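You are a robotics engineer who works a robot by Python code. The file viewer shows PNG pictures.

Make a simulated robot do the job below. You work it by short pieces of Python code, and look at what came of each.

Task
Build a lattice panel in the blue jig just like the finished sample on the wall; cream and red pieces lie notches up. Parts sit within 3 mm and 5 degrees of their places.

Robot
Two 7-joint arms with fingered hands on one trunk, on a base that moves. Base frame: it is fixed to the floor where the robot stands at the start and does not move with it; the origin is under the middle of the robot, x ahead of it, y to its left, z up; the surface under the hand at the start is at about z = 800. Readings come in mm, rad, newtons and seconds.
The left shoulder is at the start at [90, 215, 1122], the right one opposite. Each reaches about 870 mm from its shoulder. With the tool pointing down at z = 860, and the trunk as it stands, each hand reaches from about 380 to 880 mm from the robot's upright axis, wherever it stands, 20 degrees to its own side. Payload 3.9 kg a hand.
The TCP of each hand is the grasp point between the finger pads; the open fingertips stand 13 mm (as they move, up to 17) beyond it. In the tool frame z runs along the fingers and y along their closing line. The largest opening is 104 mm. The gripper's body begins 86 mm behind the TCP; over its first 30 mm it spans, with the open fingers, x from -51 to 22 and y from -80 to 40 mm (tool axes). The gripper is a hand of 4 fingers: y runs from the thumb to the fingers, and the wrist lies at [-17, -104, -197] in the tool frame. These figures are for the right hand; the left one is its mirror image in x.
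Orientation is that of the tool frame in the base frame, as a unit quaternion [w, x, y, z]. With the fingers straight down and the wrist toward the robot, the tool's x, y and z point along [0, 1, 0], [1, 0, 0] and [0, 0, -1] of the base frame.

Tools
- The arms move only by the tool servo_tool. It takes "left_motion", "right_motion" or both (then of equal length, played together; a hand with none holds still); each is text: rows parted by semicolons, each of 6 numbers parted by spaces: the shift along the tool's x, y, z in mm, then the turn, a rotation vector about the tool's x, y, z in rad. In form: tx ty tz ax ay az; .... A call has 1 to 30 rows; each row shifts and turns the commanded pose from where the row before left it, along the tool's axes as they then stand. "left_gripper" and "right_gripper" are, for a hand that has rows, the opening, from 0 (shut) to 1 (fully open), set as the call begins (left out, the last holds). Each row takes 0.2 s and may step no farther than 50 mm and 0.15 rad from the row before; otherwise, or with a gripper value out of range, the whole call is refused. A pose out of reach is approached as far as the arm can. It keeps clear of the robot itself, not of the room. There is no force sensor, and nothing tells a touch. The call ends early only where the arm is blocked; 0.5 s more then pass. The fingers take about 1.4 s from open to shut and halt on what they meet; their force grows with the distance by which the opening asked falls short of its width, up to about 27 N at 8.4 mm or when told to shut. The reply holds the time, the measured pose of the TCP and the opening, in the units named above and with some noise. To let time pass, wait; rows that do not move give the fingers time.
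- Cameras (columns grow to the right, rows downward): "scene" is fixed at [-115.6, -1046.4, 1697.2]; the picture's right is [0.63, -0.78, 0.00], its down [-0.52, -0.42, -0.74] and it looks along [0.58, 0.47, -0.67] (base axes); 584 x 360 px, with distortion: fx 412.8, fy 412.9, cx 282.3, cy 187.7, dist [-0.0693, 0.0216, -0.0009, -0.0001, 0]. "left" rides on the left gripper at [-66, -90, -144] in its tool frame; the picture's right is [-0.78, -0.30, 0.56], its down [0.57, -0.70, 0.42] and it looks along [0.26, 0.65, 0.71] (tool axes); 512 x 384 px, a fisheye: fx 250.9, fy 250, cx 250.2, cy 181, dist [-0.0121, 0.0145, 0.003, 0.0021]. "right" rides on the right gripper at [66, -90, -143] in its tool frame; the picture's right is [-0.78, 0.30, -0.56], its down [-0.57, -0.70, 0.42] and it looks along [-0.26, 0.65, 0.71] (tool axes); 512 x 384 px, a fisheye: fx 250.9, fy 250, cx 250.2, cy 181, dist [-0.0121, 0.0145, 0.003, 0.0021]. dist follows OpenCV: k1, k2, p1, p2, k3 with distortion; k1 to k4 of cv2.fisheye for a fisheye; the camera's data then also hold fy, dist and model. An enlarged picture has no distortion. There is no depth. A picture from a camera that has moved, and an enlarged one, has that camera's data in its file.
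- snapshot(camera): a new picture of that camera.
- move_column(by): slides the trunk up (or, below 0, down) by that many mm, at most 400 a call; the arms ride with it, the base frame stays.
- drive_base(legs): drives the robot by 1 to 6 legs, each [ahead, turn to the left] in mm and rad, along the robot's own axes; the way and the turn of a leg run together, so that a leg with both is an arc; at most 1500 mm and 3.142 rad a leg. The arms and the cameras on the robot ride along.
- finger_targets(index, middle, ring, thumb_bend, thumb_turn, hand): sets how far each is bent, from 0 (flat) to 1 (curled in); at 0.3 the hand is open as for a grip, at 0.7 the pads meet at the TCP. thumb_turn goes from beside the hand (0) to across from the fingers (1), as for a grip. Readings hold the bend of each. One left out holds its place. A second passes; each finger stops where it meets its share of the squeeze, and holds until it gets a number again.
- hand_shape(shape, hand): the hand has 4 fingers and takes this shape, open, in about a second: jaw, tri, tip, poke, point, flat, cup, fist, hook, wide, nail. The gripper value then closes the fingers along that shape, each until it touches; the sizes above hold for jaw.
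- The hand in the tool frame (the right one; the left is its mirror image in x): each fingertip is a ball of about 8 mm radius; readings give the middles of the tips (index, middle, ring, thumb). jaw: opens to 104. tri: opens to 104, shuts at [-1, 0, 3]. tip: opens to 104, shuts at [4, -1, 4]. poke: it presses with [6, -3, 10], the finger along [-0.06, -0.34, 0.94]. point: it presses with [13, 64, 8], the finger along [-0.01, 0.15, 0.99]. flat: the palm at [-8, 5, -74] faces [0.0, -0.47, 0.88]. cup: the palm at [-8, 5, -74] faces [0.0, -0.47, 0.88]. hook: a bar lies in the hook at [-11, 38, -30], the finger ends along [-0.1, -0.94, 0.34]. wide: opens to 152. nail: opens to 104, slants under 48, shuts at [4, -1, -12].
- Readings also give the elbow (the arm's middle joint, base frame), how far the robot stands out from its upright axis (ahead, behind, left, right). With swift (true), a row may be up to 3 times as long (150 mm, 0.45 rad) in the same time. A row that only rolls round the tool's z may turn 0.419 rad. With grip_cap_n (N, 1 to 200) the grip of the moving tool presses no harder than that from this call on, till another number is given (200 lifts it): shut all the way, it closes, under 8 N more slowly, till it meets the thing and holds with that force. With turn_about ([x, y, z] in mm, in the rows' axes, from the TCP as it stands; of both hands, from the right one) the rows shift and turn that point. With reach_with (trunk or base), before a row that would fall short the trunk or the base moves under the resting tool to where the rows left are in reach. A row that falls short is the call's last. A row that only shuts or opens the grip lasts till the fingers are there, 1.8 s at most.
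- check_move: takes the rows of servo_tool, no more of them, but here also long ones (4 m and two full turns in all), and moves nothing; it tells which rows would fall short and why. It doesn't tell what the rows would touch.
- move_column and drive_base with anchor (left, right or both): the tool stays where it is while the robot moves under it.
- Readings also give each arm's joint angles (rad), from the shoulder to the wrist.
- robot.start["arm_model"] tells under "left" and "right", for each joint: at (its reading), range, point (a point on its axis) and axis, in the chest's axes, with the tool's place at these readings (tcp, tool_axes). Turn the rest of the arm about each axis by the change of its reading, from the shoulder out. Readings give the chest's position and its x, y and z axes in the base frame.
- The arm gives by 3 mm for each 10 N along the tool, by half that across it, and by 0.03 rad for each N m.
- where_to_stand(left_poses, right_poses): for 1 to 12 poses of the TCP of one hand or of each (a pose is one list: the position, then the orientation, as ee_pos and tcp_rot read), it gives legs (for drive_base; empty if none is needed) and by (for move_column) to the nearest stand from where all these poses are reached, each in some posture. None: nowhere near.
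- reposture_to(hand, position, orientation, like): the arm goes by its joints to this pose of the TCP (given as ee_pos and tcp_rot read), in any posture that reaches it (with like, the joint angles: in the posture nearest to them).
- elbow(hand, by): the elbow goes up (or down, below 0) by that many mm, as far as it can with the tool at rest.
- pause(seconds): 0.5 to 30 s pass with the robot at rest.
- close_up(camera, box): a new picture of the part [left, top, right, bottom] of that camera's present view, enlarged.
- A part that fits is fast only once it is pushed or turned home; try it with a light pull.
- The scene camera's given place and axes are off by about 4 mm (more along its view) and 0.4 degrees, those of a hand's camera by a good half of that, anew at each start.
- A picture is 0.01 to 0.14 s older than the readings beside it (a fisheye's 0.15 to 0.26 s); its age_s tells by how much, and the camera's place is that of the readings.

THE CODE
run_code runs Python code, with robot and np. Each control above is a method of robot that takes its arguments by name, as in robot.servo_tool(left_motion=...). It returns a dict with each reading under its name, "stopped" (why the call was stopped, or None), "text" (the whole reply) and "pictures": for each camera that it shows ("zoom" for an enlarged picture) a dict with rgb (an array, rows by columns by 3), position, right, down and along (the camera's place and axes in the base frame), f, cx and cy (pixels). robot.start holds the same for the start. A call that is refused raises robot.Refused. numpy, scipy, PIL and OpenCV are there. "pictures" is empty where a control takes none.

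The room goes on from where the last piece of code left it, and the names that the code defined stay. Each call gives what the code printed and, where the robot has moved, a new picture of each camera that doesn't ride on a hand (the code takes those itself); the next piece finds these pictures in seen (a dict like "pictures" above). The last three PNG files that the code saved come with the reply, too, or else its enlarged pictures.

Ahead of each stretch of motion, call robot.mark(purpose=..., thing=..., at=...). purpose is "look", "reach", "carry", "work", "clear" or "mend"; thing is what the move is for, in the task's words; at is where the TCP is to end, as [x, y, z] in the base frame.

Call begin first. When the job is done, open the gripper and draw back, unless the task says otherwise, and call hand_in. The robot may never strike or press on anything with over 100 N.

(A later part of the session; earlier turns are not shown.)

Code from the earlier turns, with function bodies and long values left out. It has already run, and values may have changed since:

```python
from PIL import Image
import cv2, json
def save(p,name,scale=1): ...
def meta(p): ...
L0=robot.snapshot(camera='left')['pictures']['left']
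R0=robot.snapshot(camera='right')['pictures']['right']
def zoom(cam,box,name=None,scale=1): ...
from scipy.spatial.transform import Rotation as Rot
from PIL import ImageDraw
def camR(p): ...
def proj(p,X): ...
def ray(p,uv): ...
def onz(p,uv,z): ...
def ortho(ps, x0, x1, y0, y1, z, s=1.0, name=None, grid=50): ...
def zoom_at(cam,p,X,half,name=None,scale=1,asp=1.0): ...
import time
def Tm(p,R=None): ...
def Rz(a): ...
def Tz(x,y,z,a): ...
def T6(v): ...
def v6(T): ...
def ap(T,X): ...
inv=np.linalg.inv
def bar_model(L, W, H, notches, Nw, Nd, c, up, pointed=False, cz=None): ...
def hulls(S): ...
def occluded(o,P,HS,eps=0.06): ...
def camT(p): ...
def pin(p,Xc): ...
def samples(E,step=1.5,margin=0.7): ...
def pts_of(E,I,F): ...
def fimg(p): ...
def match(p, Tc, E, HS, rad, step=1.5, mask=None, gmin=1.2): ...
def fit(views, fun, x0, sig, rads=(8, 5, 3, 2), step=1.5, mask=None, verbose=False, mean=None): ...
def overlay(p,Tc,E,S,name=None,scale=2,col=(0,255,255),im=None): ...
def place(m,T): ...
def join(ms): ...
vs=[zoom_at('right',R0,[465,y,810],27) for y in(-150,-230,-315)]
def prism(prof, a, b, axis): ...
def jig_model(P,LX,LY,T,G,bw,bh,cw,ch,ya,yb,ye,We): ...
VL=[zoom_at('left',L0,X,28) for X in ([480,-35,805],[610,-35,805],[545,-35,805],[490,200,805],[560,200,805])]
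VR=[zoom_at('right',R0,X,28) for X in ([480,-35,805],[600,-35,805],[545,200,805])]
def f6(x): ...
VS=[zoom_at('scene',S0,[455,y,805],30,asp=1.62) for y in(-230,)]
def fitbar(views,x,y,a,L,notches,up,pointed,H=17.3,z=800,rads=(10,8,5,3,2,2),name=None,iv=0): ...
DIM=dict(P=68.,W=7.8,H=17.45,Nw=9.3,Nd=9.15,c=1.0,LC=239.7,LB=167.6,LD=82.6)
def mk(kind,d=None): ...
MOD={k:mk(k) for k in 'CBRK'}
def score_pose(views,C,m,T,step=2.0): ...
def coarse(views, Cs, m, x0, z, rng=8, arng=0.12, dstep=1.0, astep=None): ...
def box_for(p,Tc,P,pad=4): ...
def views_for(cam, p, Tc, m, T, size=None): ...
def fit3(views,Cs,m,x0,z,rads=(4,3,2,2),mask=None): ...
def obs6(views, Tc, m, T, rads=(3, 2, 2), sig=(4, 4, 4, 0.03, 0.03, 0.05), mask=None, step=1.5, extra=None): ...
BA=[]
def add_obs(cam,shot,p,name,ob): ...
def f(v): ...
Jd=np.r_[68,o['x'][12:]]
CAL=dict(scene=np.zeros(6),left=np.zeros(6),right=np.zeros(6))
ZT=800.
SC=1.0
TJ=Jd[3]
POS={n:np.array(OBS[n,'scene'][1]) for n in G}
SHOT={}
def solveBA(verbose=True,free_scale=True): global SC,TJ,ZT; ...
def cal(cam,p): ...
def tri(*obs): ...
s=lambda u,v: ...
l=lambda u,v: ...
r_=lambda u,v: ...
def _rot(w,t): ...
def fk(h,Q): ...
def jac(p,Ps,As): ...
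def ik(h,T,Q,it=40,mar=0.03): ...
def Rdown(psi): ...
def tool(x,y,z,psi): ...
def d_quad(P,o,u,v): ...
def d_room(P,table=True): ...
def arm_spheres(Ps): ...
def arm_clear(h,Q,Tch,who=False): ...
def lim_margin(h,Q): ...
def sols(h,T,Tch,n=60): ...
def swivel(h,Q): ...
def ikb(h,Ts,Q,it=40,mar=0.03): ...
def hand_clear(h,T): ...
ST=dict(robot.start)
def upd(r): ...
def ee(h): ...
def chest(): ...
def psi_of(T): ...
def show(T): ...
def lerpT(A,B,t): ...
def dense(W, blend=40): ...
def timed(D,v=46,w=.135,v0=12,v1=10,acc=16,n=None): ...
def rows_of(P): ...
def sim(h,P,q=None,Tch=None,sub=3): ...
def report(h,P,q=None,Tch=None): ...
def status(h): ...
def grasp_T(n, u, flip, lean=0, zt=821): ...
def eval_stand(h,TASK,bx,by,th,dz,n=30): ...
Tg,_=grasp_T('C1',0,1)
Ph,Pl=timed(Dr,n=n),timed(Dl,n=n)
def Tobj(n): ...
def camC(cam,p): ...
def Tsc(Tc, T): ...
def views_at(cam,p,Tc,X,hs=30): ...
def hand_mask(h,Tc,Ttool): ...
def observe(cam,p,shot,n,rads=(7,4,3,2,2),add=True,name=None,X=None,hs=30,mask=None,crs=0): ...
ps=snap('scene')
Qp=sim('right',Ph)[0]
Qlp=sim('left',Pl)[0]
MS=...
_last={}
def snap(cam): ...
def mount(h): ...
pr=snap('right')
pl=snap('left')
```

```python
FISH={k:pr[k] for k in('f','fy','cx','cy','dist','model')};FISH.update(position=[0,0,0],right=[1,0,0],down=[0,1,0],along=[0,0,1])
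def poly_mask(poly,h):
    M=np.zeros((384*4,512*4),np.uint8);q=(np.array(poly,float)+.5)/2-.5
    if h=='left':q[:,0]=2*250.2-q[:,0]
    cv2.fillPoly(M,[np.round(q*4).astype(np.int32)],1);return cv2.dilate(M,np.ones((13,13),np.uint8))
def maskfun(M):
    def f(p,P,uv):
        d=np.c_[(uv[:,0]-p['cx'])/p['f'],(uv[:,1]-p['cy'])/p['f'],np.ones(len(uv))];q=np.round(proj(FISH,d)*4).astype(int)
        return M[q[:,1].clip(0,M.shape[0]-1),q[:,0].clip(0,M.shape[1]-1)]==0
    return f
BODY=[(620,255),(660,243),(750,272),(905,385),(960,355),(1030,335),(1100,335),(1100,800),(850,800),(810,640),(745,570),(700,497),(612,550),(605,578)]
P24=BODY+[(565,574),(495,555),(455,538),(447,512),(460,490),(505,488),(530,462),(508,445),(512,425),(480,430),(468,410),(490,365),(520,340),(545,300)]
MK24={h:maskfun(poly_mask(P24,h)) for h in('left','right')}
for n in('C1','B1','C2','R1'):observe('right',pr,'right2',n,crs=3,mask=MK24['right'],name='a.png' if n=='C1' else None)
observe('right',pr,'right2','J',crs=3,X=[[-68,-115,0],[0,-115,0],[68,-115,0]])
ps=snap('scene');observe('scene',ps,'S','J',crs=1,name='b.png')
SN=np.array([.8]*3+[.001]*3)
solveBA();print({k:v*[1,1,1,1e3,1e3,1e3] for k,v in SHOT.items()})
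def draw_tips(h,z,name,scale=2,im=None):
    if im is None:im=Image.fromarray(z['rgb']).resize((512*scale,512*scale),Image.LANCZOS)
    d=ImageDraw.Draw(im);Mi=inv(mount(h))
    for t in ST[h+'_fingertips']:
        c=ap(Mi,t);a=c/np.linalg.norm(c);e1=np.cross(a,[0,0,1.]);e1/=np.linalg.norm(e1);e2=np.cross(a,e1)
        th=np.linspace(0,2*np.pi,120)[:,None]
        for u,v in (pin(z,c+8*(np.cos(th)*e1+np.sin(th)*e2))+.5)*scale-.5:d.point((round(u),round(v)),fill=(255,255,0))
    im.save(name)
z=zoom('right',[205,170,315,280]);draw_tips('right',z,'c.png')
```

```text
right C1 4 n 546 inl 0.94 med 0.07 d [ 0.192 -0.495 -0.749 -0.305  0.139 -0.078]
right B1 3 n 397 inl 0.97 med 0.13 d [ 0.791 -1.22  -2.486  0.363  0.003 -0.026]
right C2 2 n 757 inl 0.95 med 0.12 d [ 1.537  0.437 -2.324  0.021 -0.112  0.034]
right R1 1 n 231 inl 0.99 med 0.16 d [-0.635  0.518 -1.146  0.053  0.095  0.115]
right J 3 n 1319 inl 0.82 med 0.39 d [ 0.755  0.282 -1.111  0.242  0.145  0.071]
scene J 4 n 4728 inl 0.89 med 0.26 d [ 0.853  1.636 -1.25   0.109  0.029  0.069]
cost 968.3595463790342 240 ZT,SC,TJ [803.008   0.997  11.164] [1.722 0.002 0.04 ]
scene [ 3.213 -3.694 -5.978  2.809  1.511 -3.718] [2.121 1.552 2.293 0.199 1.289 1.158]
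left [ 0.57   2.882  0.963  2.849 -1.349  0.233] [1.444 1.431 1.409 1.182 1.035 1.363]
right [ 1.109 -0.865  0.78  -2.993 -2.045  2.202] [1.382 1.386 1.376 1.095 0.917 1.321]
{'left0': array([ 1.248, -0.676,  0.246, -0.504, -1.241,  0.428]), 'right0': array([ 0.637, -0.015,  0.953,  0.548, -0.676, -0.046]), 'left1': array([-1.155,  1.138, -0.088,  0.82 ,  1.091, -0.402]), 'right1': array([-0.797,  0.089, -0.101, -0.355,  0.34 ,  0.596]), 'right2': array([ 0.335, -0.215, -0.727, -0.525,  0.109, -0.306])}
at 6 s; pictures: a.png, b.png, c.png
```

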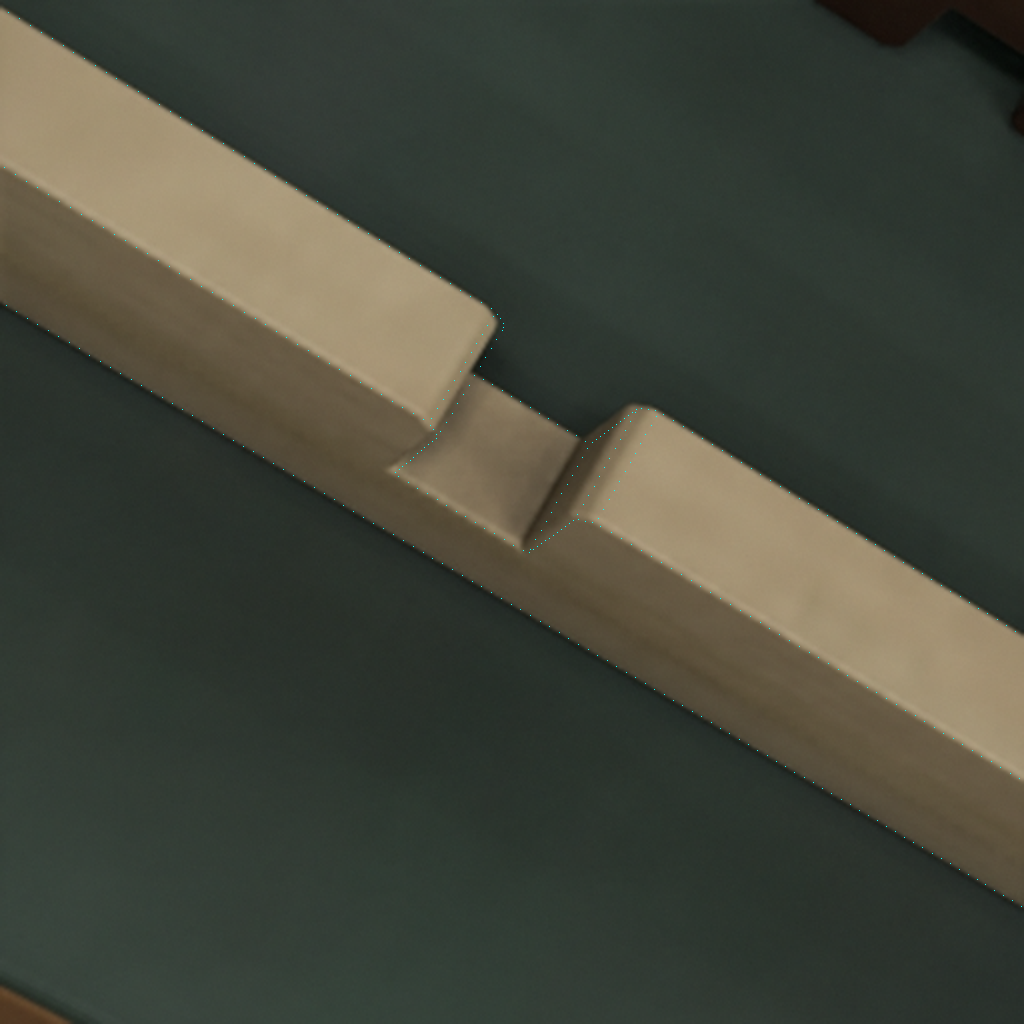

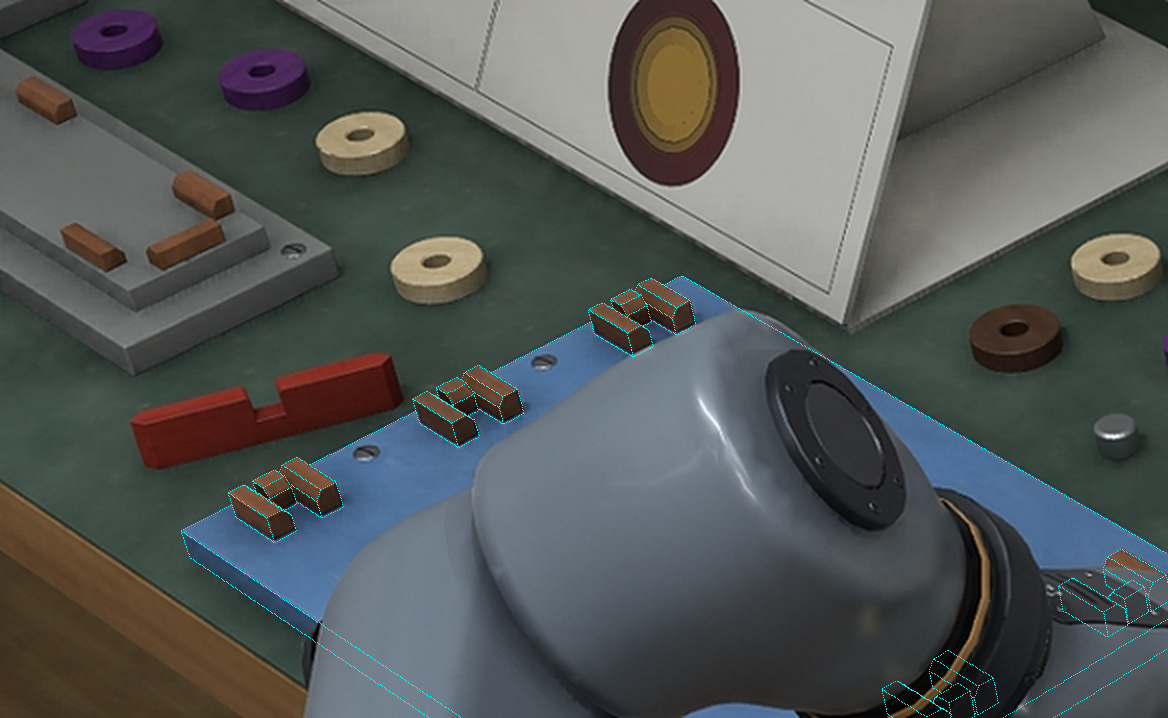

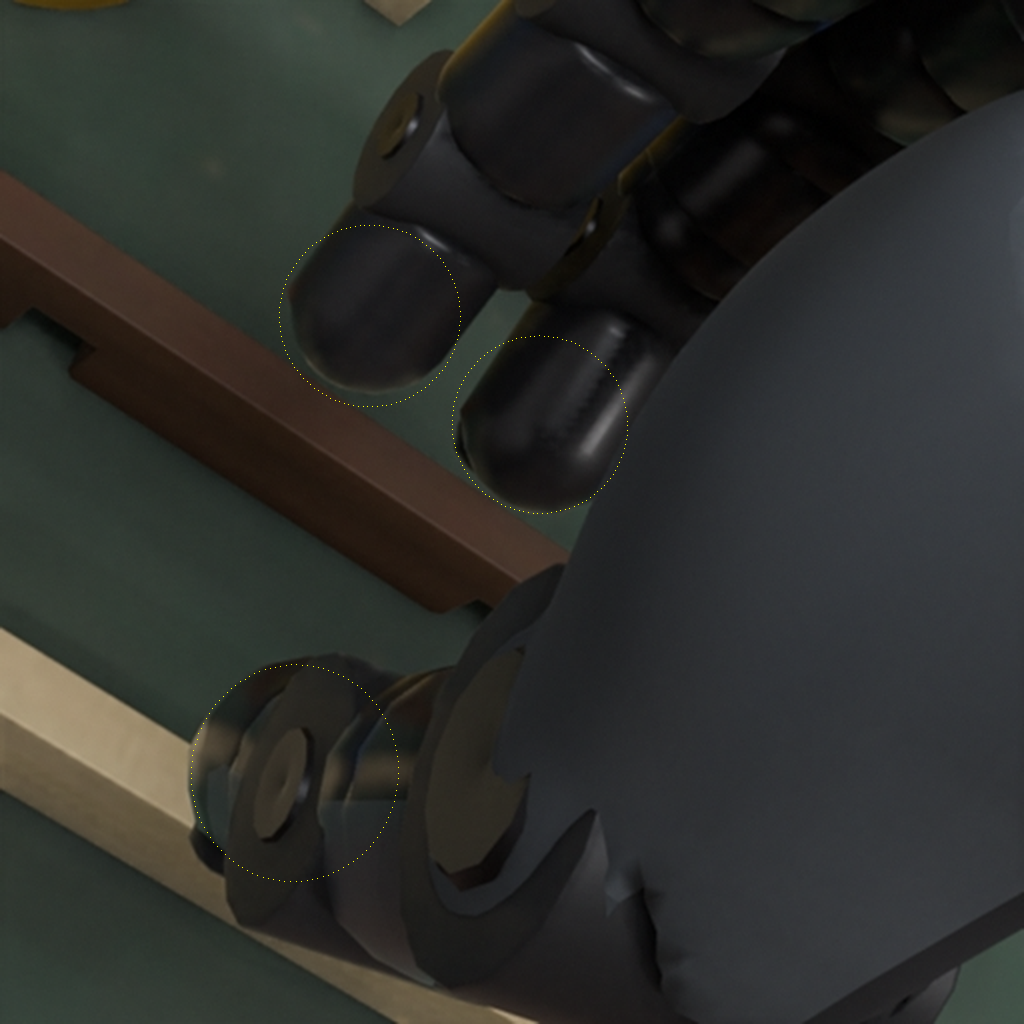

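```python
c=camC('right',pr);VC1=views_for('right',pr,c,MOD['C'],Tobj('C1'),34)
def fitdims(groups,build,d0,sd,rads=(5,3,2,2),step=1.0,mask=None):
    n=len(groups)
    def f(v):
        m=build(v[6*n:]);return m[0],m[1],sum([[inv(T@T6(v[6*i:6*i+6]))]*len(V) for i,(V,T) in enumerate(groups)],[])
    V=sum([list(g[0]) for g in groups],[])
    o=fit(V,f,np.r_[np.zeros(6*n),d0],[3,3,3,.01,.01,.01]*n+list(sd),rads=rads,step=step,mask=mask)
    print(o['x'][:6*n].reshape(n,6)*[1,1,1,57.3,57.3,57.3]);print(o['x'][6*n:],'\n',o['sd'][6*n:],o['n'],round(o['inl'],2),round(o['med'],2));return o,f,V
def Tco_of(shot,n): return [b for b in BA if b['shot']==shot and b['obj']==n][-1]['Tco']
N4=[-102,-34,34,102]
o,f,V=fitdims([(VC1,Tco_of('right2','C1')),(vs,Tco_of('right0','C1')),(VS,Tco_of('S','C1'))],lambda d:bar_model(d[0],d[1],d[2],N4,d[3],d[4],d[5],True,cz=d[6]),[239.7,7.8,17.45,9.3,9.15,1,1],[1,.3,.5,.5,.5,.5,.5],mask=None)
E,S,C=f(o['x']);overlay(V[-6],C[-6],E,S,'a.png')
VJ2=views_at('right',pr,c,ap(Tobj('J'),[[-68,-115,0],[0,-115,0],[68,-115,0]]),30)
VJs=views_at('scene',ps,camC('scene',ps),ap(Tobj('J'),[[0,115,0],[-60,-100,0]]),25)
o,f,V=fitdims([(VJ2,Tco_of('right2','J')),(VL,Tco_of('left0','J')),(VR,Tco_of('right0','J')),(VJs,Tco_of('S','J'))],lambda d:jig_model(68,*d),Jd[1:],[1]*12,step=1.5)
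E,S,C=f(o['x']);overlay(V[0],C[0],E,S,'b.png');Jd2=o['x'][24:];print(Jd)
print([ (v['f'],v['cx'],v['cy']) for v in VC1])
```

```text
[[ 0.182 -0.083 -0.179  0.11   0.266 -0.112]
 [-0.209  0.337  1.061 -0.009  0.241 -0.092]
 [ 1.198 -0.827 -1.476  0.224 -0.133  0.078]]
[239.741   7.809  17.385   9.178   9.217   0.948   0.92 ] 
 [0.087 0.016 0.139 0.039 0.079 0.035 0.114] 3121 0.97 0.06
[[ 0.106  0.078 -0.185 -0.062 -0.033 -0.017]
 [ 0.006 -0.001 -0.046 -0.014  0.026  0.   ]
 [ 0.037  0.085 -0.06  -0.024  0.001 -0.002]
 [-0.019 -0.105 -0.036  0.031 -0.006 -0.045]]
[191.744 271.799  10.334   9.29    7.926   9.456   2.412   3.071 107.918 128.862 120.561   7.994] 
 [0.039 0.082 0.041 0.029 0.018 0.033 0.021 0.047 0.04  0.043 0.043 0.044] 7880 0.88 0.24
[ 68.    191.716 271.575  10.38    9.297   7.917   9.507   2.4     3.126 107.929 128.931 120.595   7.975]
[(1495.8, 120.1, -437.4), (1633.5, 563.2, -237.7), (1439.4, 988.9, 94.0)]
at 6 s; pictures: a.png, b.png
```

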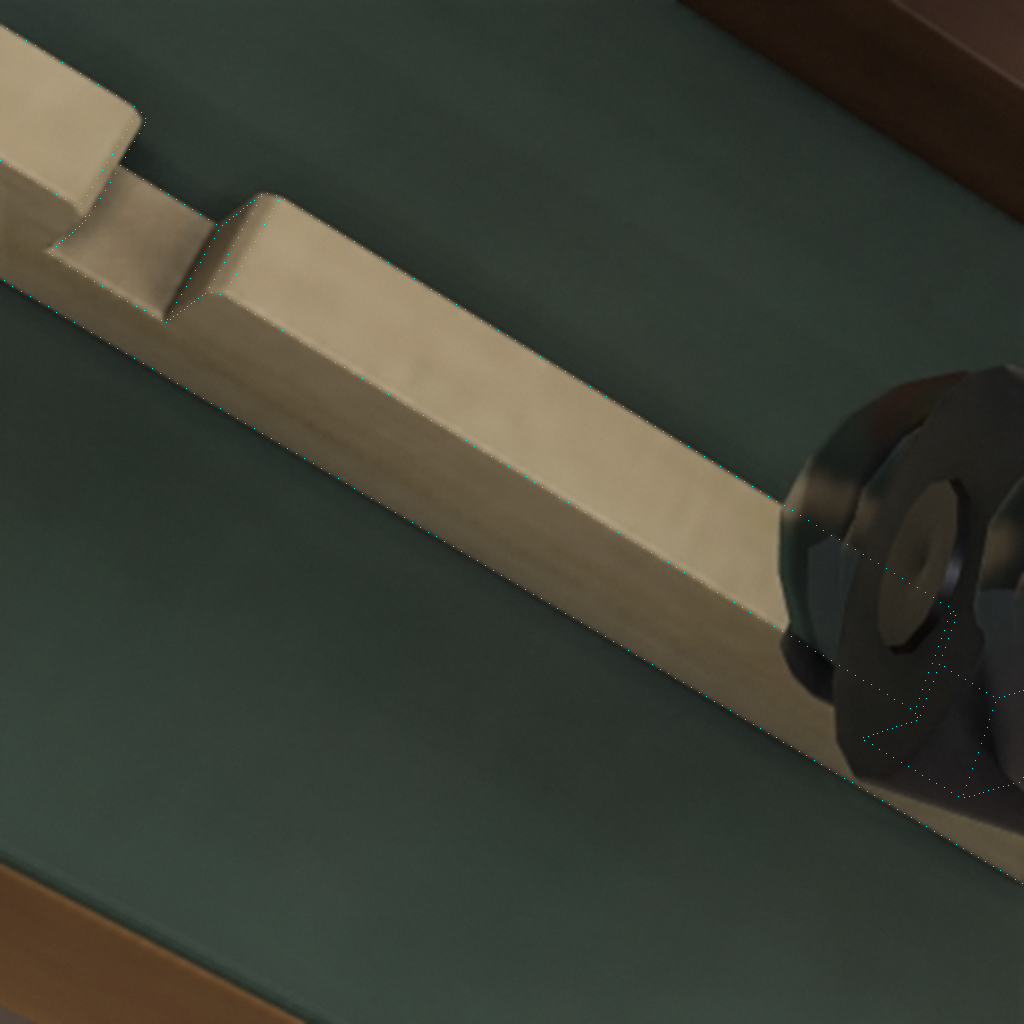

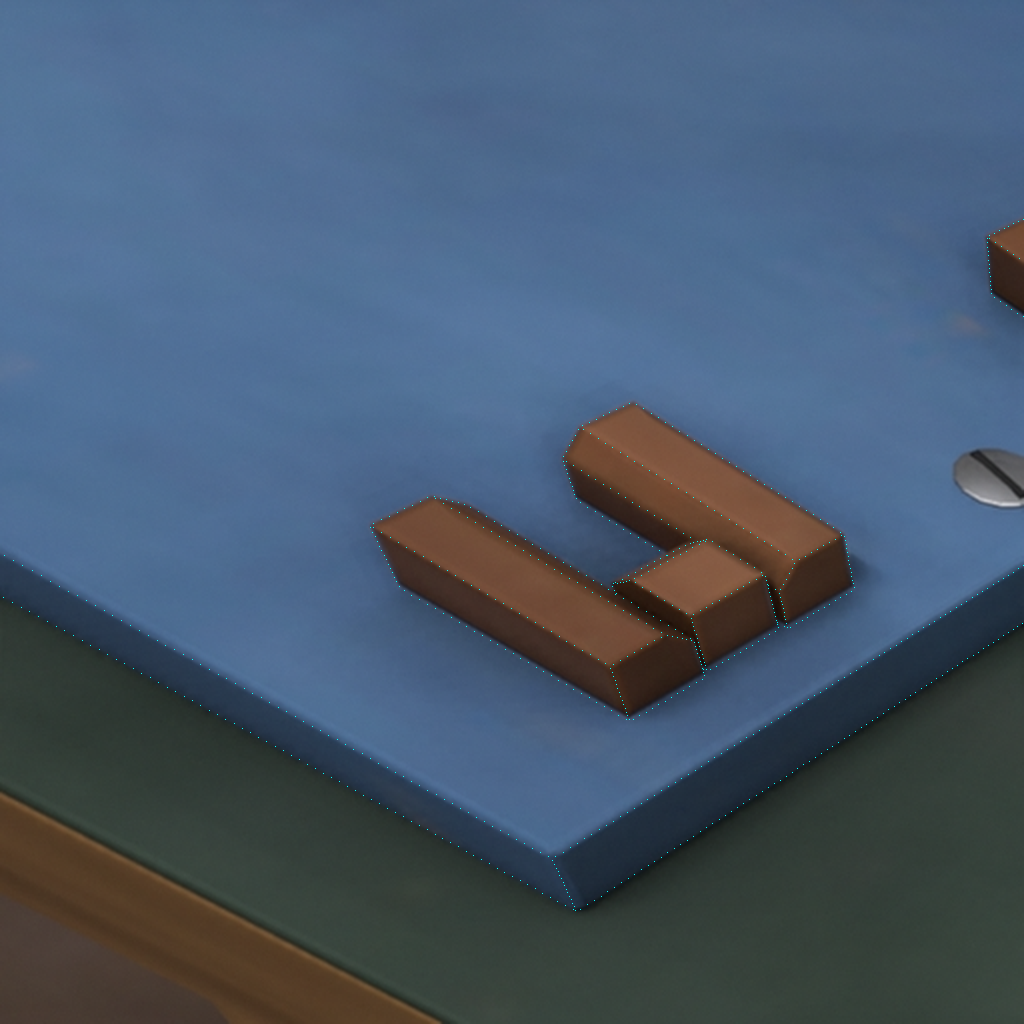

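```python
DIM.update(Nw=9.22,Nd=9.2,c=0.95,H=17.42)
Jd=np.r_[68,Jd2];MOD={k:mk(k) for k in 'CBRK'};MOD['J']=jig_model(*Jd)
lib=r'''
_HC={}
def local_hulls(m):
    if id(m) not in _HC:_HC[id(m)]=(m,hulls(m[1]),samples2(m[0]))
    return _HC[id(m)]
def samples2(E):
    I=[];F=[]
    for i,(a,b) in enumerate(E):
        l=np.linalg.norm(b-a)
        if l<2.2:continue
        st=0.8 if l<12 else(1.3 if l<30 else 2.2);n=max(1,int((l-1.4)/st)+1)
        I+=[i]*n;F+=list((.7+(l-1.4)*(np.arange(n)+.5)/n)/l)
    I,F=np.array(I),np.array(F);D=E[I,1]-E[I,0]
    return I,pts_of(E,I,F),D/np.linalg.norm(D,axis=1)[:,None]
def match2(p,Tc,P,D,I,radmm,mask,gmin=1.2):
    Ti=inv(Tc);Pc=ap(Ti,P);ok=Pc[:,2]>15;uv=pin(p,np.where(ok[:,None],Pc,1));h,w=p['rgb'].shape[:2]
    ok&=(uv[:,0]>5)&(uv[:,0]<w-5)&(uv[:,1]>5)&(uv[:,1]<h-5);K=np.nonzero(ok)[0]
    if mask is not None and len(K):K=K[mask(p,P[K],uv[K])]
    if len(K)<3:return None
    uv=uv[K];I=I[K];pxmm=p['f']/np.median(Pc[K,2]);rad=max(1.8,np.ceil(radmm*pxmm*2)/2)
    t=pin(p,ap(Ti,P[K]+0.1*D[K]))-uv;tl=np.linalg.norm(t,axis=1);t/=tl[:,None]+1e-9;n=np.c_[-t[:,1],t[:,0]]
    s=np.arange(-rad-1.5,rad+1.51,0.5);im=fimg(p)
    G=uv[:,None,None,:]+s[None,:,None,None]*n[:,None,None,:]+np.array([-1.5,0,1.5])[None,None,:,None]*t[:,None,None,:]
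    V=cv2.remap(im,G[...,0].reshape(len(K),-1).astype(np.float32),G[...,1].reshape(len(K),-1).astype(np.float32),cv2.INTER_CUBIC,borderMode=cv2.BORDER_REPLICATE).reshape(len(K),len(s),3,3).mean(2)
    g=np.linalg.norm(V[:,2:]-V[:,:-2],axis=2);ss=s[1:-1]
    pk=(g[:,1:-1]>=g[:,:-2])&(g[:,1:-1]>=g[:,2:]);sc=np.sqrt(g[:,1:-1])*pk*np.exp(-0.5*(ss[1:-1]/(0.7*rad))**2)*(g[:,1:-1]>gmin)
    k=sc.argmax(1)+1;r=np.arange(len(K));a,b,c=g[r,k-1],g[r,k],g[r,k+1]
    off=ss[k]+0.5*np.clip(0.5*(a-c)/(a-2*b+c-1e-9),-1,1);wt=np.clip((b-gmin)/8,0,1)*(sc.max(1)>0)
    from scipy.spatial import cKDTree
    pr_=cKDTree(uv).query_pairs(max(4,1.3*pxmm),output_type='ndarray')
    if len(pr_):
        i,j=pr_.T;dd=uv[i]-uv[j];dn=np.abs((dd*n[i]).sum(1));bad=(I[i]!=I[j])&(dn<3.2)&(dn>.15)&(np.abs((t[i]*t[j]).sum(1))>.9)
        near=np.zeros(len(K),bool);near[i[bad]]=True;near[j[bad]]=True;wt=wt*np.where(near,.1,1)
    wt=wt*(tl*10>0.25*pxmm)
    ok=wt>0
    return dict(K=K[ok],q=(uv+off[:,None]*n)[ok],n=n[ok],w=wt[ok],pxmm=pxmm,rad=rad,tot=len(K))
def solve(cams,objs,rads=(1.5,1.0,.7,.5,.35,.25,.25),verbose=True):
    # cams: dict(views,T,sig,mask); objs: dict(name,m,T,sig,use). T is refined in place; T0 is the prior
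    for e in cams+objs:e.setdefault('T0',e['T'].copy())
    nc=len(cams);N=6*(nc+len(objs));U=[i for i,o in enumerate(objs) if o.get('use',True)]
    L=[local_hulls(o['m']) for o in objs]
    Xl=np.concatenate([L[i][2][1] for i in U]);Dl=np.concatenate([L[i][2][2] for i in U]);O=np.concatenate([[i]*len(L[i][2][0]) for i in U]);I=np.concatenate([L[i][2][0]+1000*i for i in U])
    def world():
        R=np.array([o['T'][:3,:3] for o in objs])[O];t=np.array([o['T'][:3,3] for o in objs])[O]
        return np.einsum('nij,nj->ni',R,Xl)+t,np.einsum('nij,nj->ni',R,Dl),R
    for ir,radmm in enumerate(rads):
        P,D,R=world();M=[]
        for ci,c in enumerate(cams):
            if ir in(0,2,len(rads)-2) or 'vis' not in c:
                vis=np.ones(len(P),bool)
                for o,l in zip(objs,L):
                    Ti=inv(o['T']);k=np.nonzero(vis)[0];vis[k]=~occluded(ap(Ti,c['T'][:3,3]),ap(Ti,P[k]),l[1])
                if c.get('occ') is not None:
                    k=np.nonzero(vis)[0];vis[k]=~c['occ'](c['T'][:3,3],P[k])
                c['vis']=np.nonzero(vis)[0]
            v=c['vis'];ms=[]
            for p in c['views']:
                m=match2(p,c['T'],P[v],D[v],I[v],radmm,c.get('mask'))
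                if m is not None:m['K']=v[m['K']];m['p']=p;m['c']=ci;ms.append(m)
            if ms:
                tot=np.zeros(I.max()+1)
                for m in ms:np.add.at(tot,I[m['K']],m['w'])
                for m in ms:m['W']=m['w']*np.minimum(1,(2+tot[I[m['K']]]**.5*.5)/tot[I[m['K']]])/(.2**2+(.05*m['pxmm'])**2)
            M+=ms
        for it in range(4):
            P,D,R=world();A=np.zeros((N,N));b=np.zeros(N)
            for m in M:
                K=m['K'];c=cams[m['c']];Xc=ap(inv(c['T']),P[K]);p=m['p'];r=((pin(p,Xc)-m['q'])*m['n']).sum(1);m['r']=r
                z=Xc[:,2];g=p['f']*np.c_[m['n']/z[:,None],-(m['n']*Xc[:,:2]).sum(1)/z**2]
                gl=np.einsum('ni,nij->nj',g@c['T'][:3,:3].T,R[K]);J=np.zeros((len(K),N))
                J[:,6*m['c']:6*m['c']+6]=np.c_[-g,np.cross(g,Xc)]
                J[np.arange(len(K))[:,None],6*(nc+O[K])[:,None]+np.arange(6)]=np.c_[gl,np.cross(Xl[K],gl)]
                w=m['W']/(1+(r/max(.45,m['rad']/3))**2);A+=(J*w[:,None]).T@J;b+=(J*w[:,None]).T@r
            Ad=A.copy()
            for i,e in enumerate(cams+objs):
                s=slice(6*i,6*i+6);d=v6(inv(e['T0'])@e['T']);Wp=e['info'] if 'info' in e else np.diag(1/np.array(e['sig'],float)**2);A[s,s]+=Wp;b[s]+=Wp@d
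            x=-np.linalg.solve(A,b)
            for i,e in enumerate(cams+objs):e['T']=e['T']@T6(x[6*i:6*i+6])
    C=inv(A)
    for i,e in enumerate(cams+objs):e['sd']=np.sqrt(np.diag(C)[6*i:6*i+6]);e['cov']=C[6*i:6*i+6,6*i:6*i+6]
    for i in U:
        o=objs[i];s=''
        for ci in range(nc):
            ms=[m for m in M if m['c']==ci]
            if not ms:continue
            r=np.concatenate([np.abs(m['r'][O[m['K']]==i])/m['pxmm'] for m in ms])
            if len(r):s+=f' | n{len(r)} med {np.median(r):.3f}'
        if verbose:print(o['name'],'d',np.round(v6(inv(o['T0'])@o['T'])*DEG,2),'sd',np.round(o['sd']*DEG,2),s)
    if verbose:
        for c in cams:print('cam',c.get('name'),np.round(v6(inv(c['T0'])@c['T'])*DEG,2))
    for c in cams:c.pop('vis',None)
    return C
DEG=np.array([1,1,1,57.3,57.3,57.3])
def draw(c,objs,k,name,scale=2):
    E,S=join([place(o['m'],o['T']) for o in objs]);return overlay(c['views'][k],c['T'],E,S,name,scale)
def mosaic(c,objs,name,ks=None,cols=2,scale=1):
    ks=range(len(c['views'])) if ks is None else ks;ims=[draw(c,objs,k,None,scale) for k in ks];w,h=ims[0].size;cols=min(cols,len(ims))
    I=Image.new('RGB',(w*cols,h*((len(ims)+cols-1)//cols)))
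    for i,im in enumerate(ims):I.paste(im,(w*(i%cols),h*(i//cols)))
    I.save(name)
FIX=[1e-3]*3+[1e-6]*3
def mkcam(cam,X,hs=34,mask=None,p=None,sig=None):
    p=p or snap(cam);c=camC(cam,p)
    return dict(name=cam,p=p,views=views_at(cam,p,c,X,hs),T=c,sig=sig or([1.0]*3+[.0012]*3),mask=mask)
def toolT(c): return c['T']@inv(mount(c['name']))
'''
open('lib6.py','w').write(lib);exec(lib)
t0=time.time()
T=Tobj('C1');c=mkcam('right',ap(T,[[u,0,9] for u in(105,60,15,-95)]),mask=MK24['right'])
o=dict(name='C1',m=MOD['C'],T=T.copy(),sig=[3,3,2,.001,.001,.02])
solve([c],[o]);mosaic(c,[o],'a.png');print(time.time()-t0)
print(show(toolT(c)),show(ee('right')),v6(o['T']),v6(mount('right')))
print('part in tool',v6(inv(toolT(c))@o['T']))
```

```text
C1 d [-0.09 -0.47 -1.49 -0.05 -0.02  0.02] sd [0.97 0.97 0.9  0.05 0.04 0.07]  | n753 med 0.027
cam right [ 0.18 -0.13 -0.3  -0.06 -0.02 -0.03]
8.567764282226562
[464.69,-234.48,884.17] psi -1.43 tilt -0.03,-0.07 [464.30,-235.00,883.60] psi -1.46 tilt -0.16,0.00 [ 465.58  -235.452  801.518   -0.      -0.001    1.543] [  66.806  -88.846 -143.856   -0.625    0.818    2.444]
part in tool [-0.849  0.872 82.658  3.141  0.005 -0.002]
at 6 s; pictures: a.png
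```

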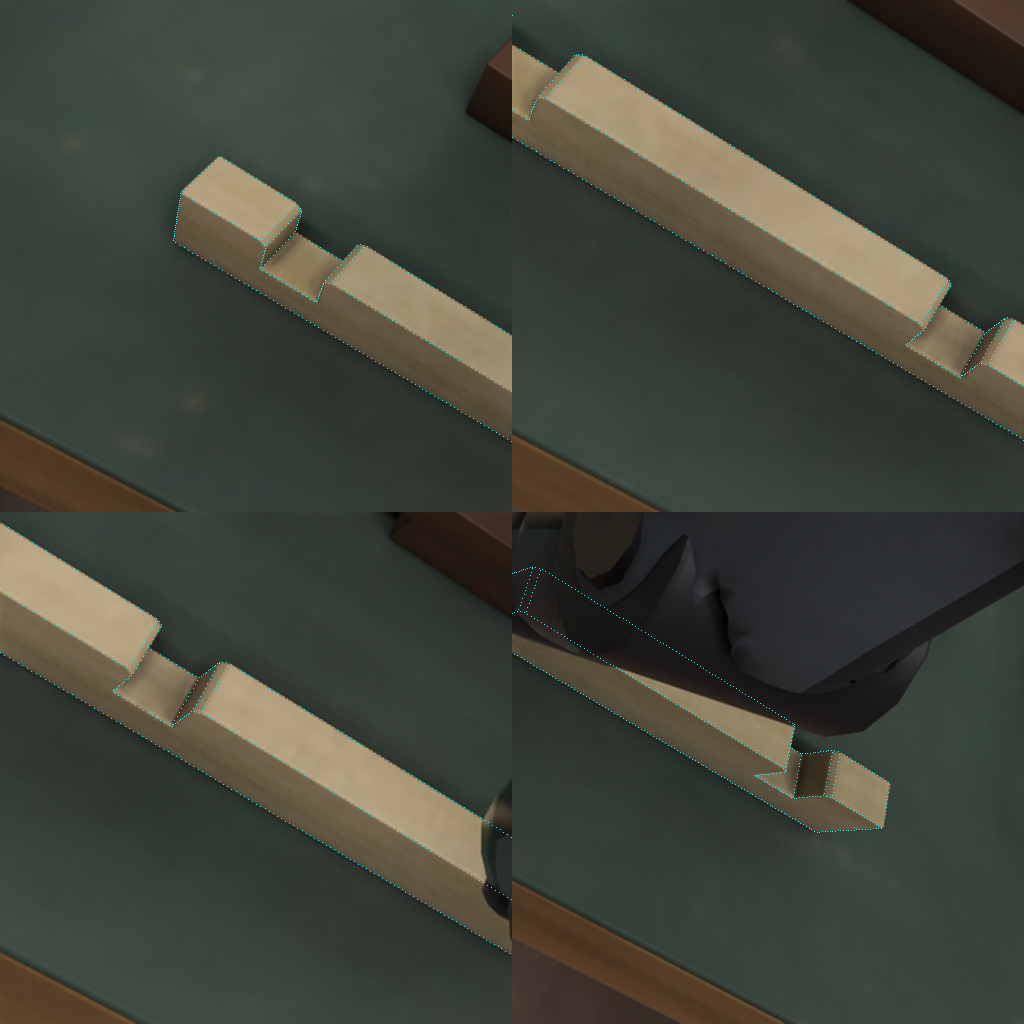

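```python
def grip_pose(Tp,u,flip,lean=0,hz=16.3):
    R=Rdown(np.pi/2+(np.pi if flip else 0));R=Rot.from_rotvec([0,-np.radians(lean),0]).as_matrix()@R
    ball=np.array([u,0,hz-3.8]);return Tp@Tm(ball-R@[0,0,3.8],R)
def go(h,P,grip=None,cap=None,check=True,**kw):
    rows=rows_of(P)
    if check:
        t=robot.check_move(**{h+'_motion':rows})['text']
        if not t.startswith('every row'):raise RuntimeError(t)
    a={h+'_motion':rows}
    if grip is not None:a[h+'_gripper']=float(grip)
    if cap is not None:a['grip_cap_n']=cap
    r=upd(robot.servo_tool(**a,**kw));status(h);return r
Tt=toolT(c);Tg=grip_pose(o['T'],0,1);print(show(Tt),show(Tg));PC=o['T'].copy()
P=timed(dense([Tt,lerpT(Tg,Tt,0)@Tm([0,0,-25]),Tg],15),v=25,v1=6)
go('right',P)
c=mkcam('right',ap(PC,[[u,0,9] for u in(105,70,35,10)]),mask=MK24['right'])
o=dict(name='C1',m=MOD['C'],T=PC.copy(),sig=[3,3,2,.001,.001,.02])
solve([c],[o],rads=(2.5,1.5,1,.7,.5,.35,.25,.25));mosaic(c,[o],'a.png');save(c['p'],'b.png',2)
print('error of tool',v6(inv(grip_pose(o['T'],0,1))@toolT(c))*DEG,ST['right_fingertips'])
```

```text
[464.69,-234.48,884.17] psi -1.43 tilt -0.03,-0.07 [465.57,-235.46,817.82] psi -1.61 tilt -0.05,0.02
right [465.60,-234.40,817.10] psi -1.78 tilt -0.08,0.08 gap 24.0 q [-0.113  0.831 -0.604  2.08   0.065 -1.023  0.949] sw [53.] chest [-0.4, 0.9, 1256.1] t 8.0
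C1 d [-0.06 -0.08 -1.   -0.05  0.03  0.06] sd [0.96 0.96 0.9  0.05 0.05 0.08]  | n574 med 0.037
cam right [ 0.13 -0.1  -0.19 -0.04 -0.07  0.01]
error of tool [ 0.27   0.066 -0.941  0.065  0.005  0.32 ] [[8.8, 19.7, 3.6], [-10.7, 20.7, 3.8], [-29.7, -7.0, -54.4], [0.5, -20.5, 3.2]]
at 8 s; pictures: scene, a.png, b.png
```

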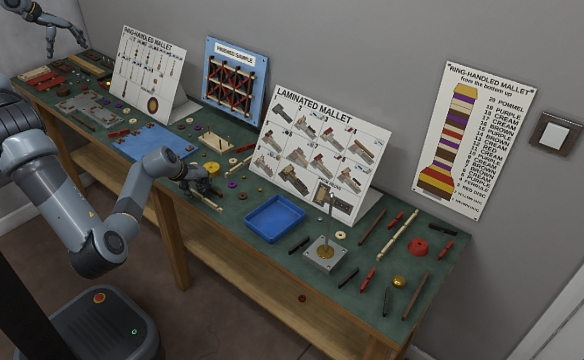

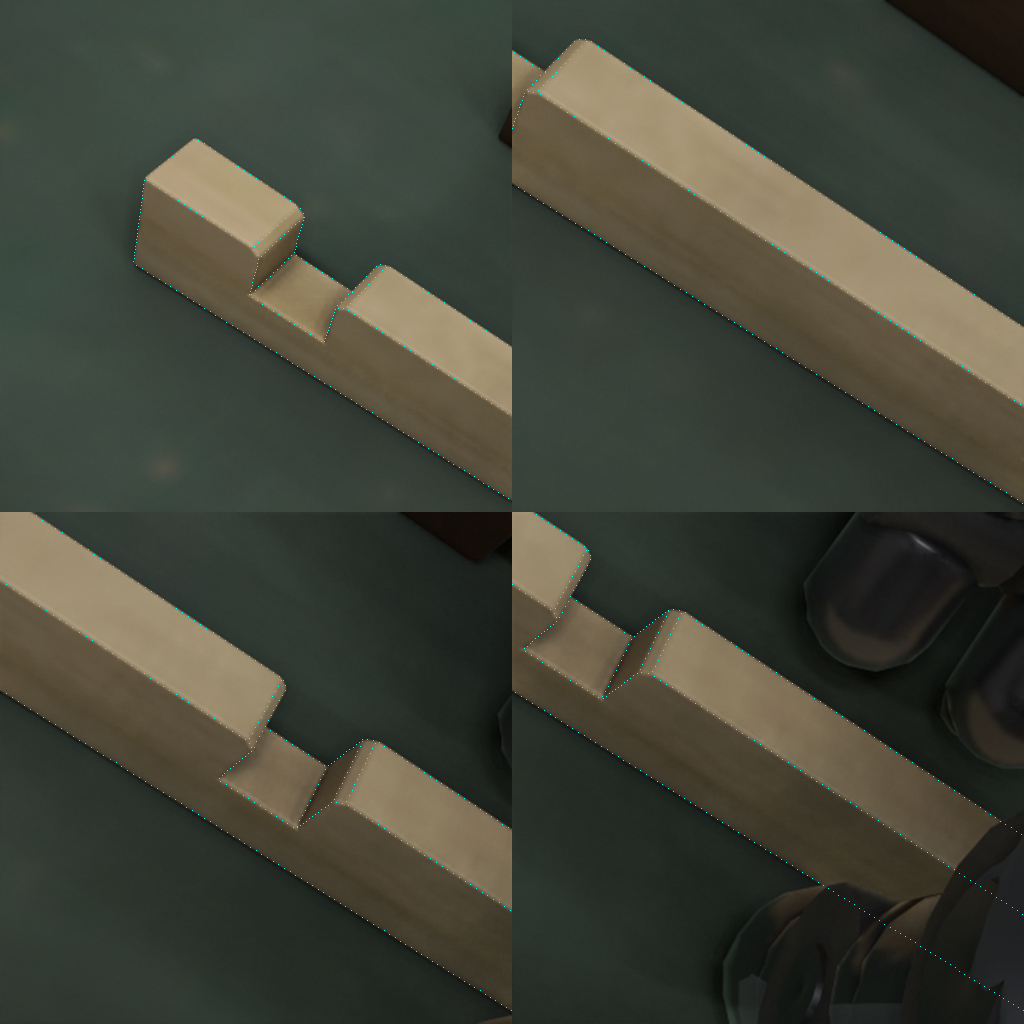

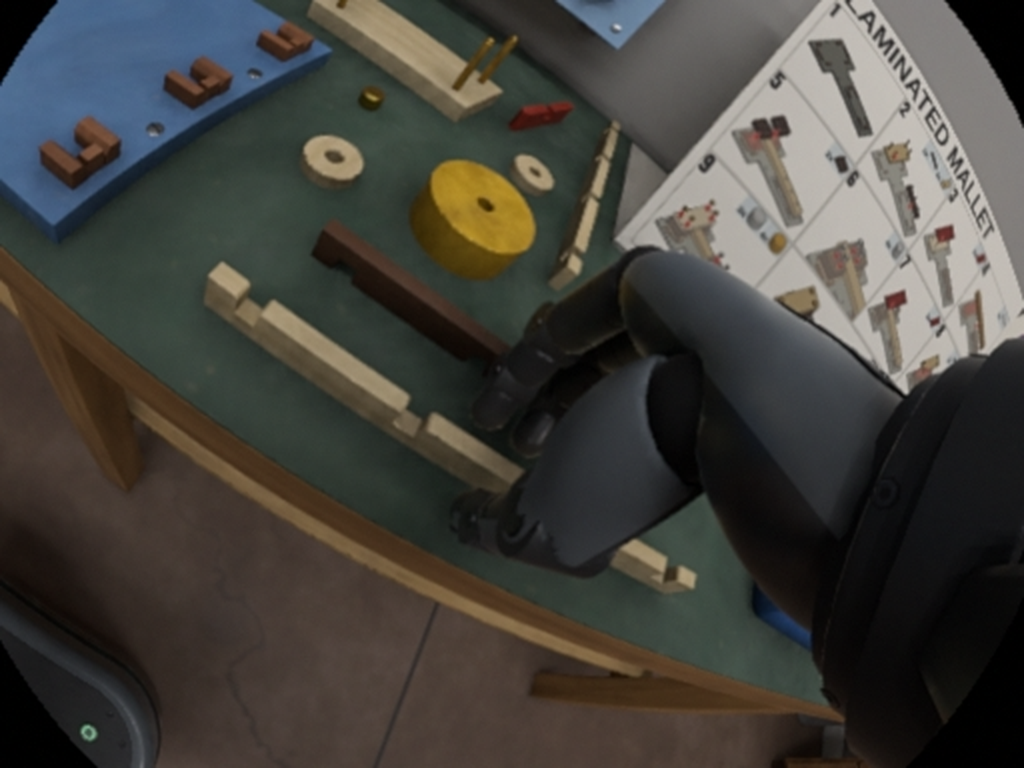

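```python
before=inv(toolT(c))@o['T']
r=upd(robot.servo_tool(right_motion='0 0 0 0 0 0',right_gripper=0.0,grip_cap_n=10));status('right');print(ST['right_fingertips'],ST['right_bend'])
PG=BODY+[(565,572),(500,545),(468,520),(462,495),(478,472),(505,470),(490,462),(466,445),(470,410),(495,370),(520,340),(545,300)]
MKG={h:maskfun(poly_mask(PG,h)) for h in('left','right')}
c=mkcam('right',ap(o['T'],[[u,0,9] for u in(105,70,35,10,-100)]),mask=MKG['right'])
o=dict(name='C1',m=MOD['C'],T=toolT(c)@before,sig=[2,2,2,.05,.03,.05])
solve([c],[o],rads=(3,2,1.5,1,.7,.5,.35,.25,.25));mosaic(c,[o],'a.png',cols=3);save(c['p'],'b.png',2)
INH=inv(toolT(c))@o['T'];print(v6(before),v6(INH),v6(inv(before)@INH)*DEG)
```

```text
right [465.70,-234.40,817.00] psi -1.78 tilt -0.08,0.08 gap 2.5 q [-0.113  0.831 -0.604  2.08   0.065 -1.023  0.949] sw [53.] chest [-0.4, 0.8, 1256.1] t 9.3
[[7.4, 7.0, 4.0], [-11.0, 8.0, 4.1], [-29.7, -6.8, -54.5], [-0.1, -12.7, 2.8]] [0.69, 0.7, 0.96, 0.67, 1.0]
C1 d [-0.37  2.64  0.88 -0.14  0.21 -0.52] sd [0.91 0.91 0.9  0.1  0.07 0.07]  | n702 med 0.039
cam right [ 0.01 -0.42  0.56  0.01  0.    0.  ]
[-0.272 -0.045 17.241  3.14  -0.009  0.   ] [-0.756 -3.37  16.158  3.138  0.006  0.006] [-0.465  3.327  1.086 -0.137  0.208 -0.528]
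at 9 s; pictures: scene, a.png, b.png
```

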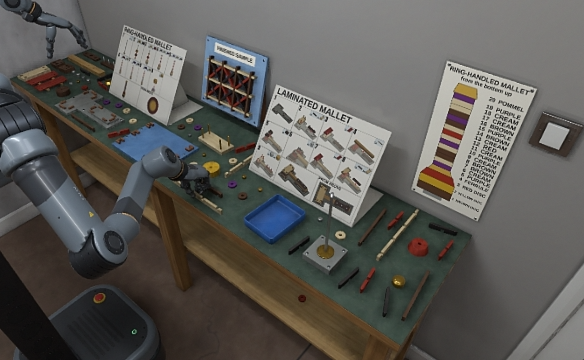

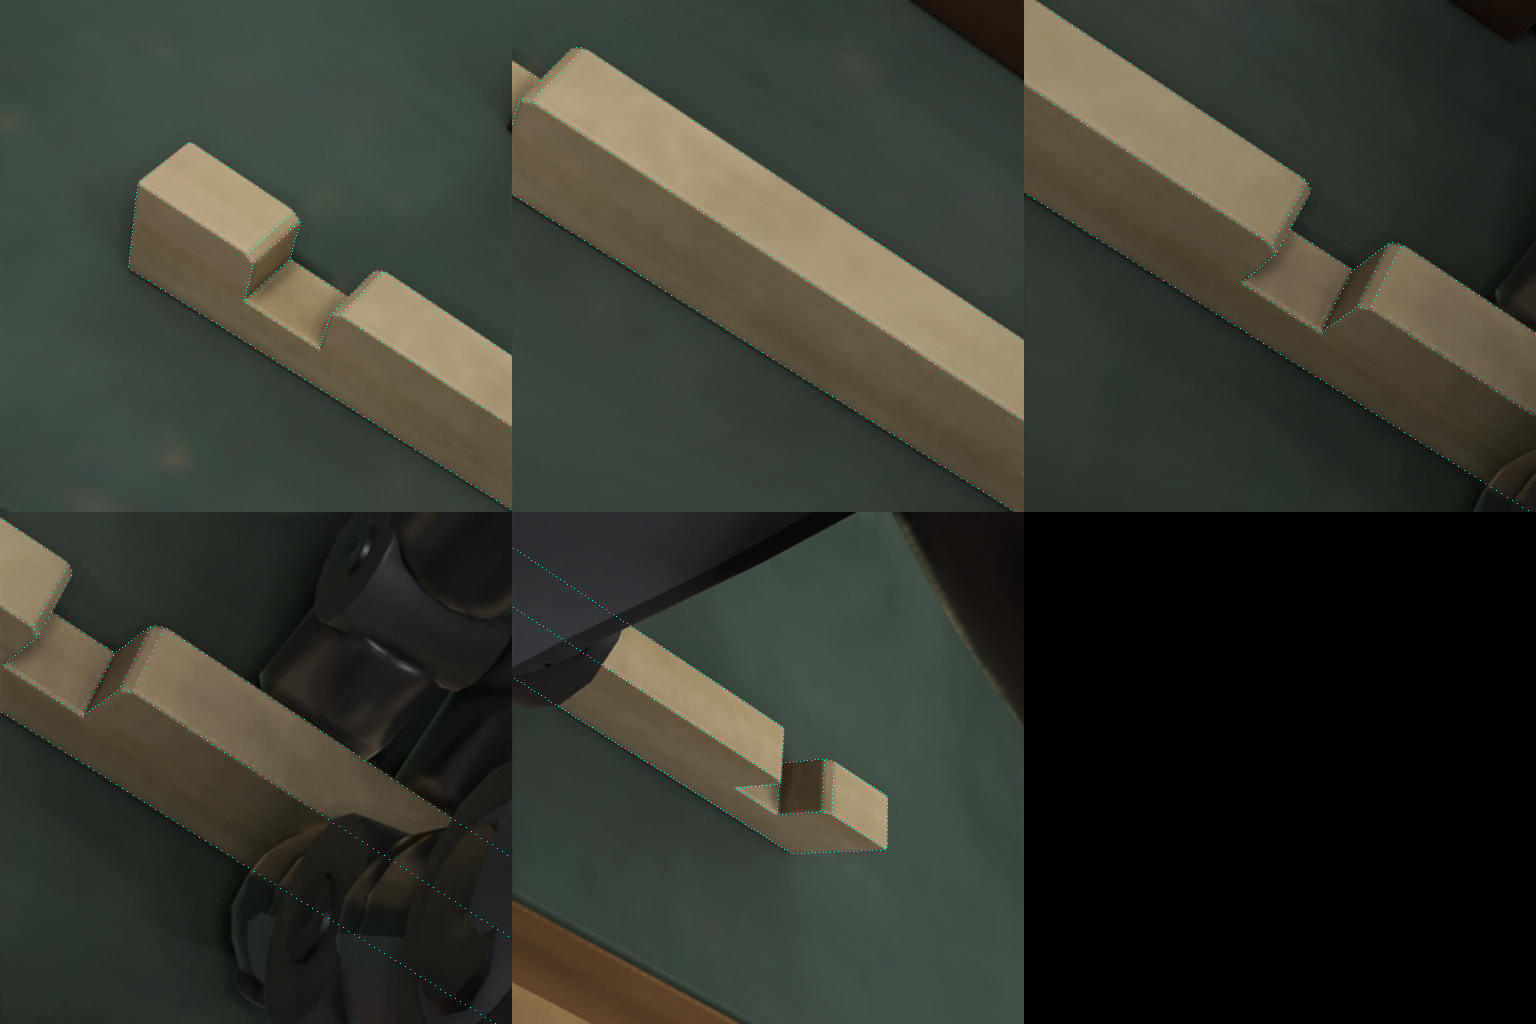

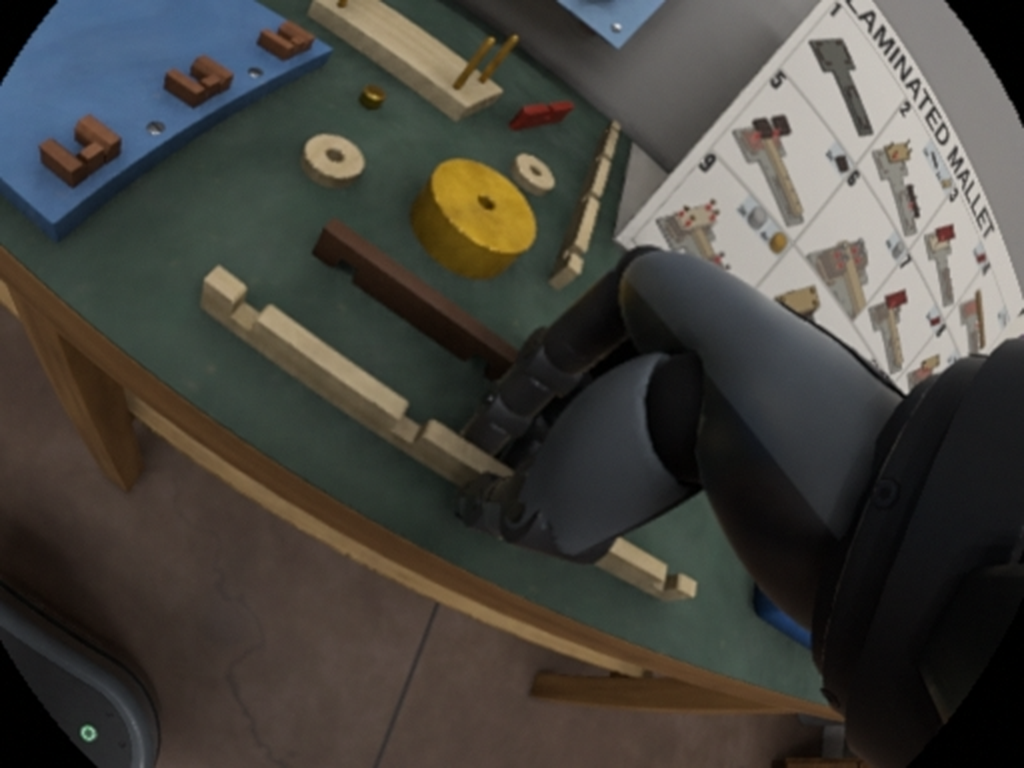

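```python
TJW=Tobj('J');print(v6(TJW))
def up(T,dz): return Tm([0,0,dz])@T
def slot(kind,i,j=0):
    P=68.
    if kind=='C':return Tz(i*P,0,0,np.pi/2)            # i=-1 near, 1 far
    if kind=='B':return Tz(0,i*P,0,0)                   # i=-1.5 (right) .. 1.5 (left)
    red=np.pi/4 if j==0 else -np.pi/4                    # i=-0.5 near, 0.5 far ; j=-1 right,0,1 left
    return Tz(i*P,j*P,0,red if kind=='R' else -red)
GOAL=TJW@slot('C',1);Tt=toolT(c);Tp=GOAL@inv(INH);print(show(Tp))
robot.mark(purpose='carry',thing='cream rail',at=[float(v) for v in Tp[:3,3]])
P=timed(dense([Tt,up(Tt,55),up(Tp,48),up(Tp,18)],[35,35]),v0=8,v1=8);Q=report('right',P)
go('right',P);print(Q[-1],ST['right_fingertips'])
cr=mkcam('right',ap(TJW,[[68,115,8],[0,115,3],[68,60,25],[68,25,25],[68,-112,10],[-68,115,3]]),mask=MKG['right'])
save(cr['p'],'b.png',2)
oj=dict(name='J',m=MOD['J'],T=TJW.copy(),sig=[2,2,2,.001,.001,.004]);oh=dict(name='C1',m=MOD['C'],T=toolT(cr)@INH,sig=[2,2,2,.05,.03,.03])
solve([cr],[oj,oh],rads=(3,2,1.5,1,.7,.5,.35,.25,.25));mosaic(cr,[oj,oh],'a.png',cols=3)
print('in hand change',v6(inv(INH)@inv(toolT(cr))@oh['T'])*DEG);print('part vs slot',v6(inv(oj['T']@slot('C',1))@oh['T'])*DEG)
```

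```text
[545.02   79.129 814.136   0.      0.     -0.018]
[616.45,78.57,830.29] psi -0.81 tilt 0.20,0.21
right rows 13 ik True arm clear 85 bench hand (80, 'lsign') lim 0.33 q [ 0.715  0.07  -0.958  1.209  0.046 -1.235  1.151] swivel [33.]
right [616.00,79.50,847.50] psi -0.97 tilt 0.41,0.40 gap 2.5 q [ 0.74   0.091 -1.002  1.215  0.084 -1.234  1.19 ] sw [36.] chest [1.2, -0.1, 1258.1] t 12.3
[ 0.715  0.07  -0.958  1.209  0.046 -1.235  1.151] [[6.6, 7.3, 5.3], [-11.1, 7.0, 3.9], [-29.7, -3.8, -64.1], [0.0, -11.7, 2.8]]
J d [-0.49  1.46 -2.83 -0.11  0.03 -0.08] sd [0.82 0.82 0.82 0.04 0.04 0.07]  | n1157 med 0.067
C1 d [-0.15 -0.84  0.06  2.5   1.22  0.1 ] sd [0.82 0.82 0.82 0.13 0.05 0.07]  | n492 med 0.075
cam right [ 0.61 -0.05 -0.48  0.09 -0.08  0.1 ]
in hand change [-0.262 -0.785 -0.544  2.553  1.372  0.094]
part vs slot [ 0.051  0.371 21.128  2.662  0.993  0.04 ]
at 12 s; pictures: scene, b.png, a.png
```

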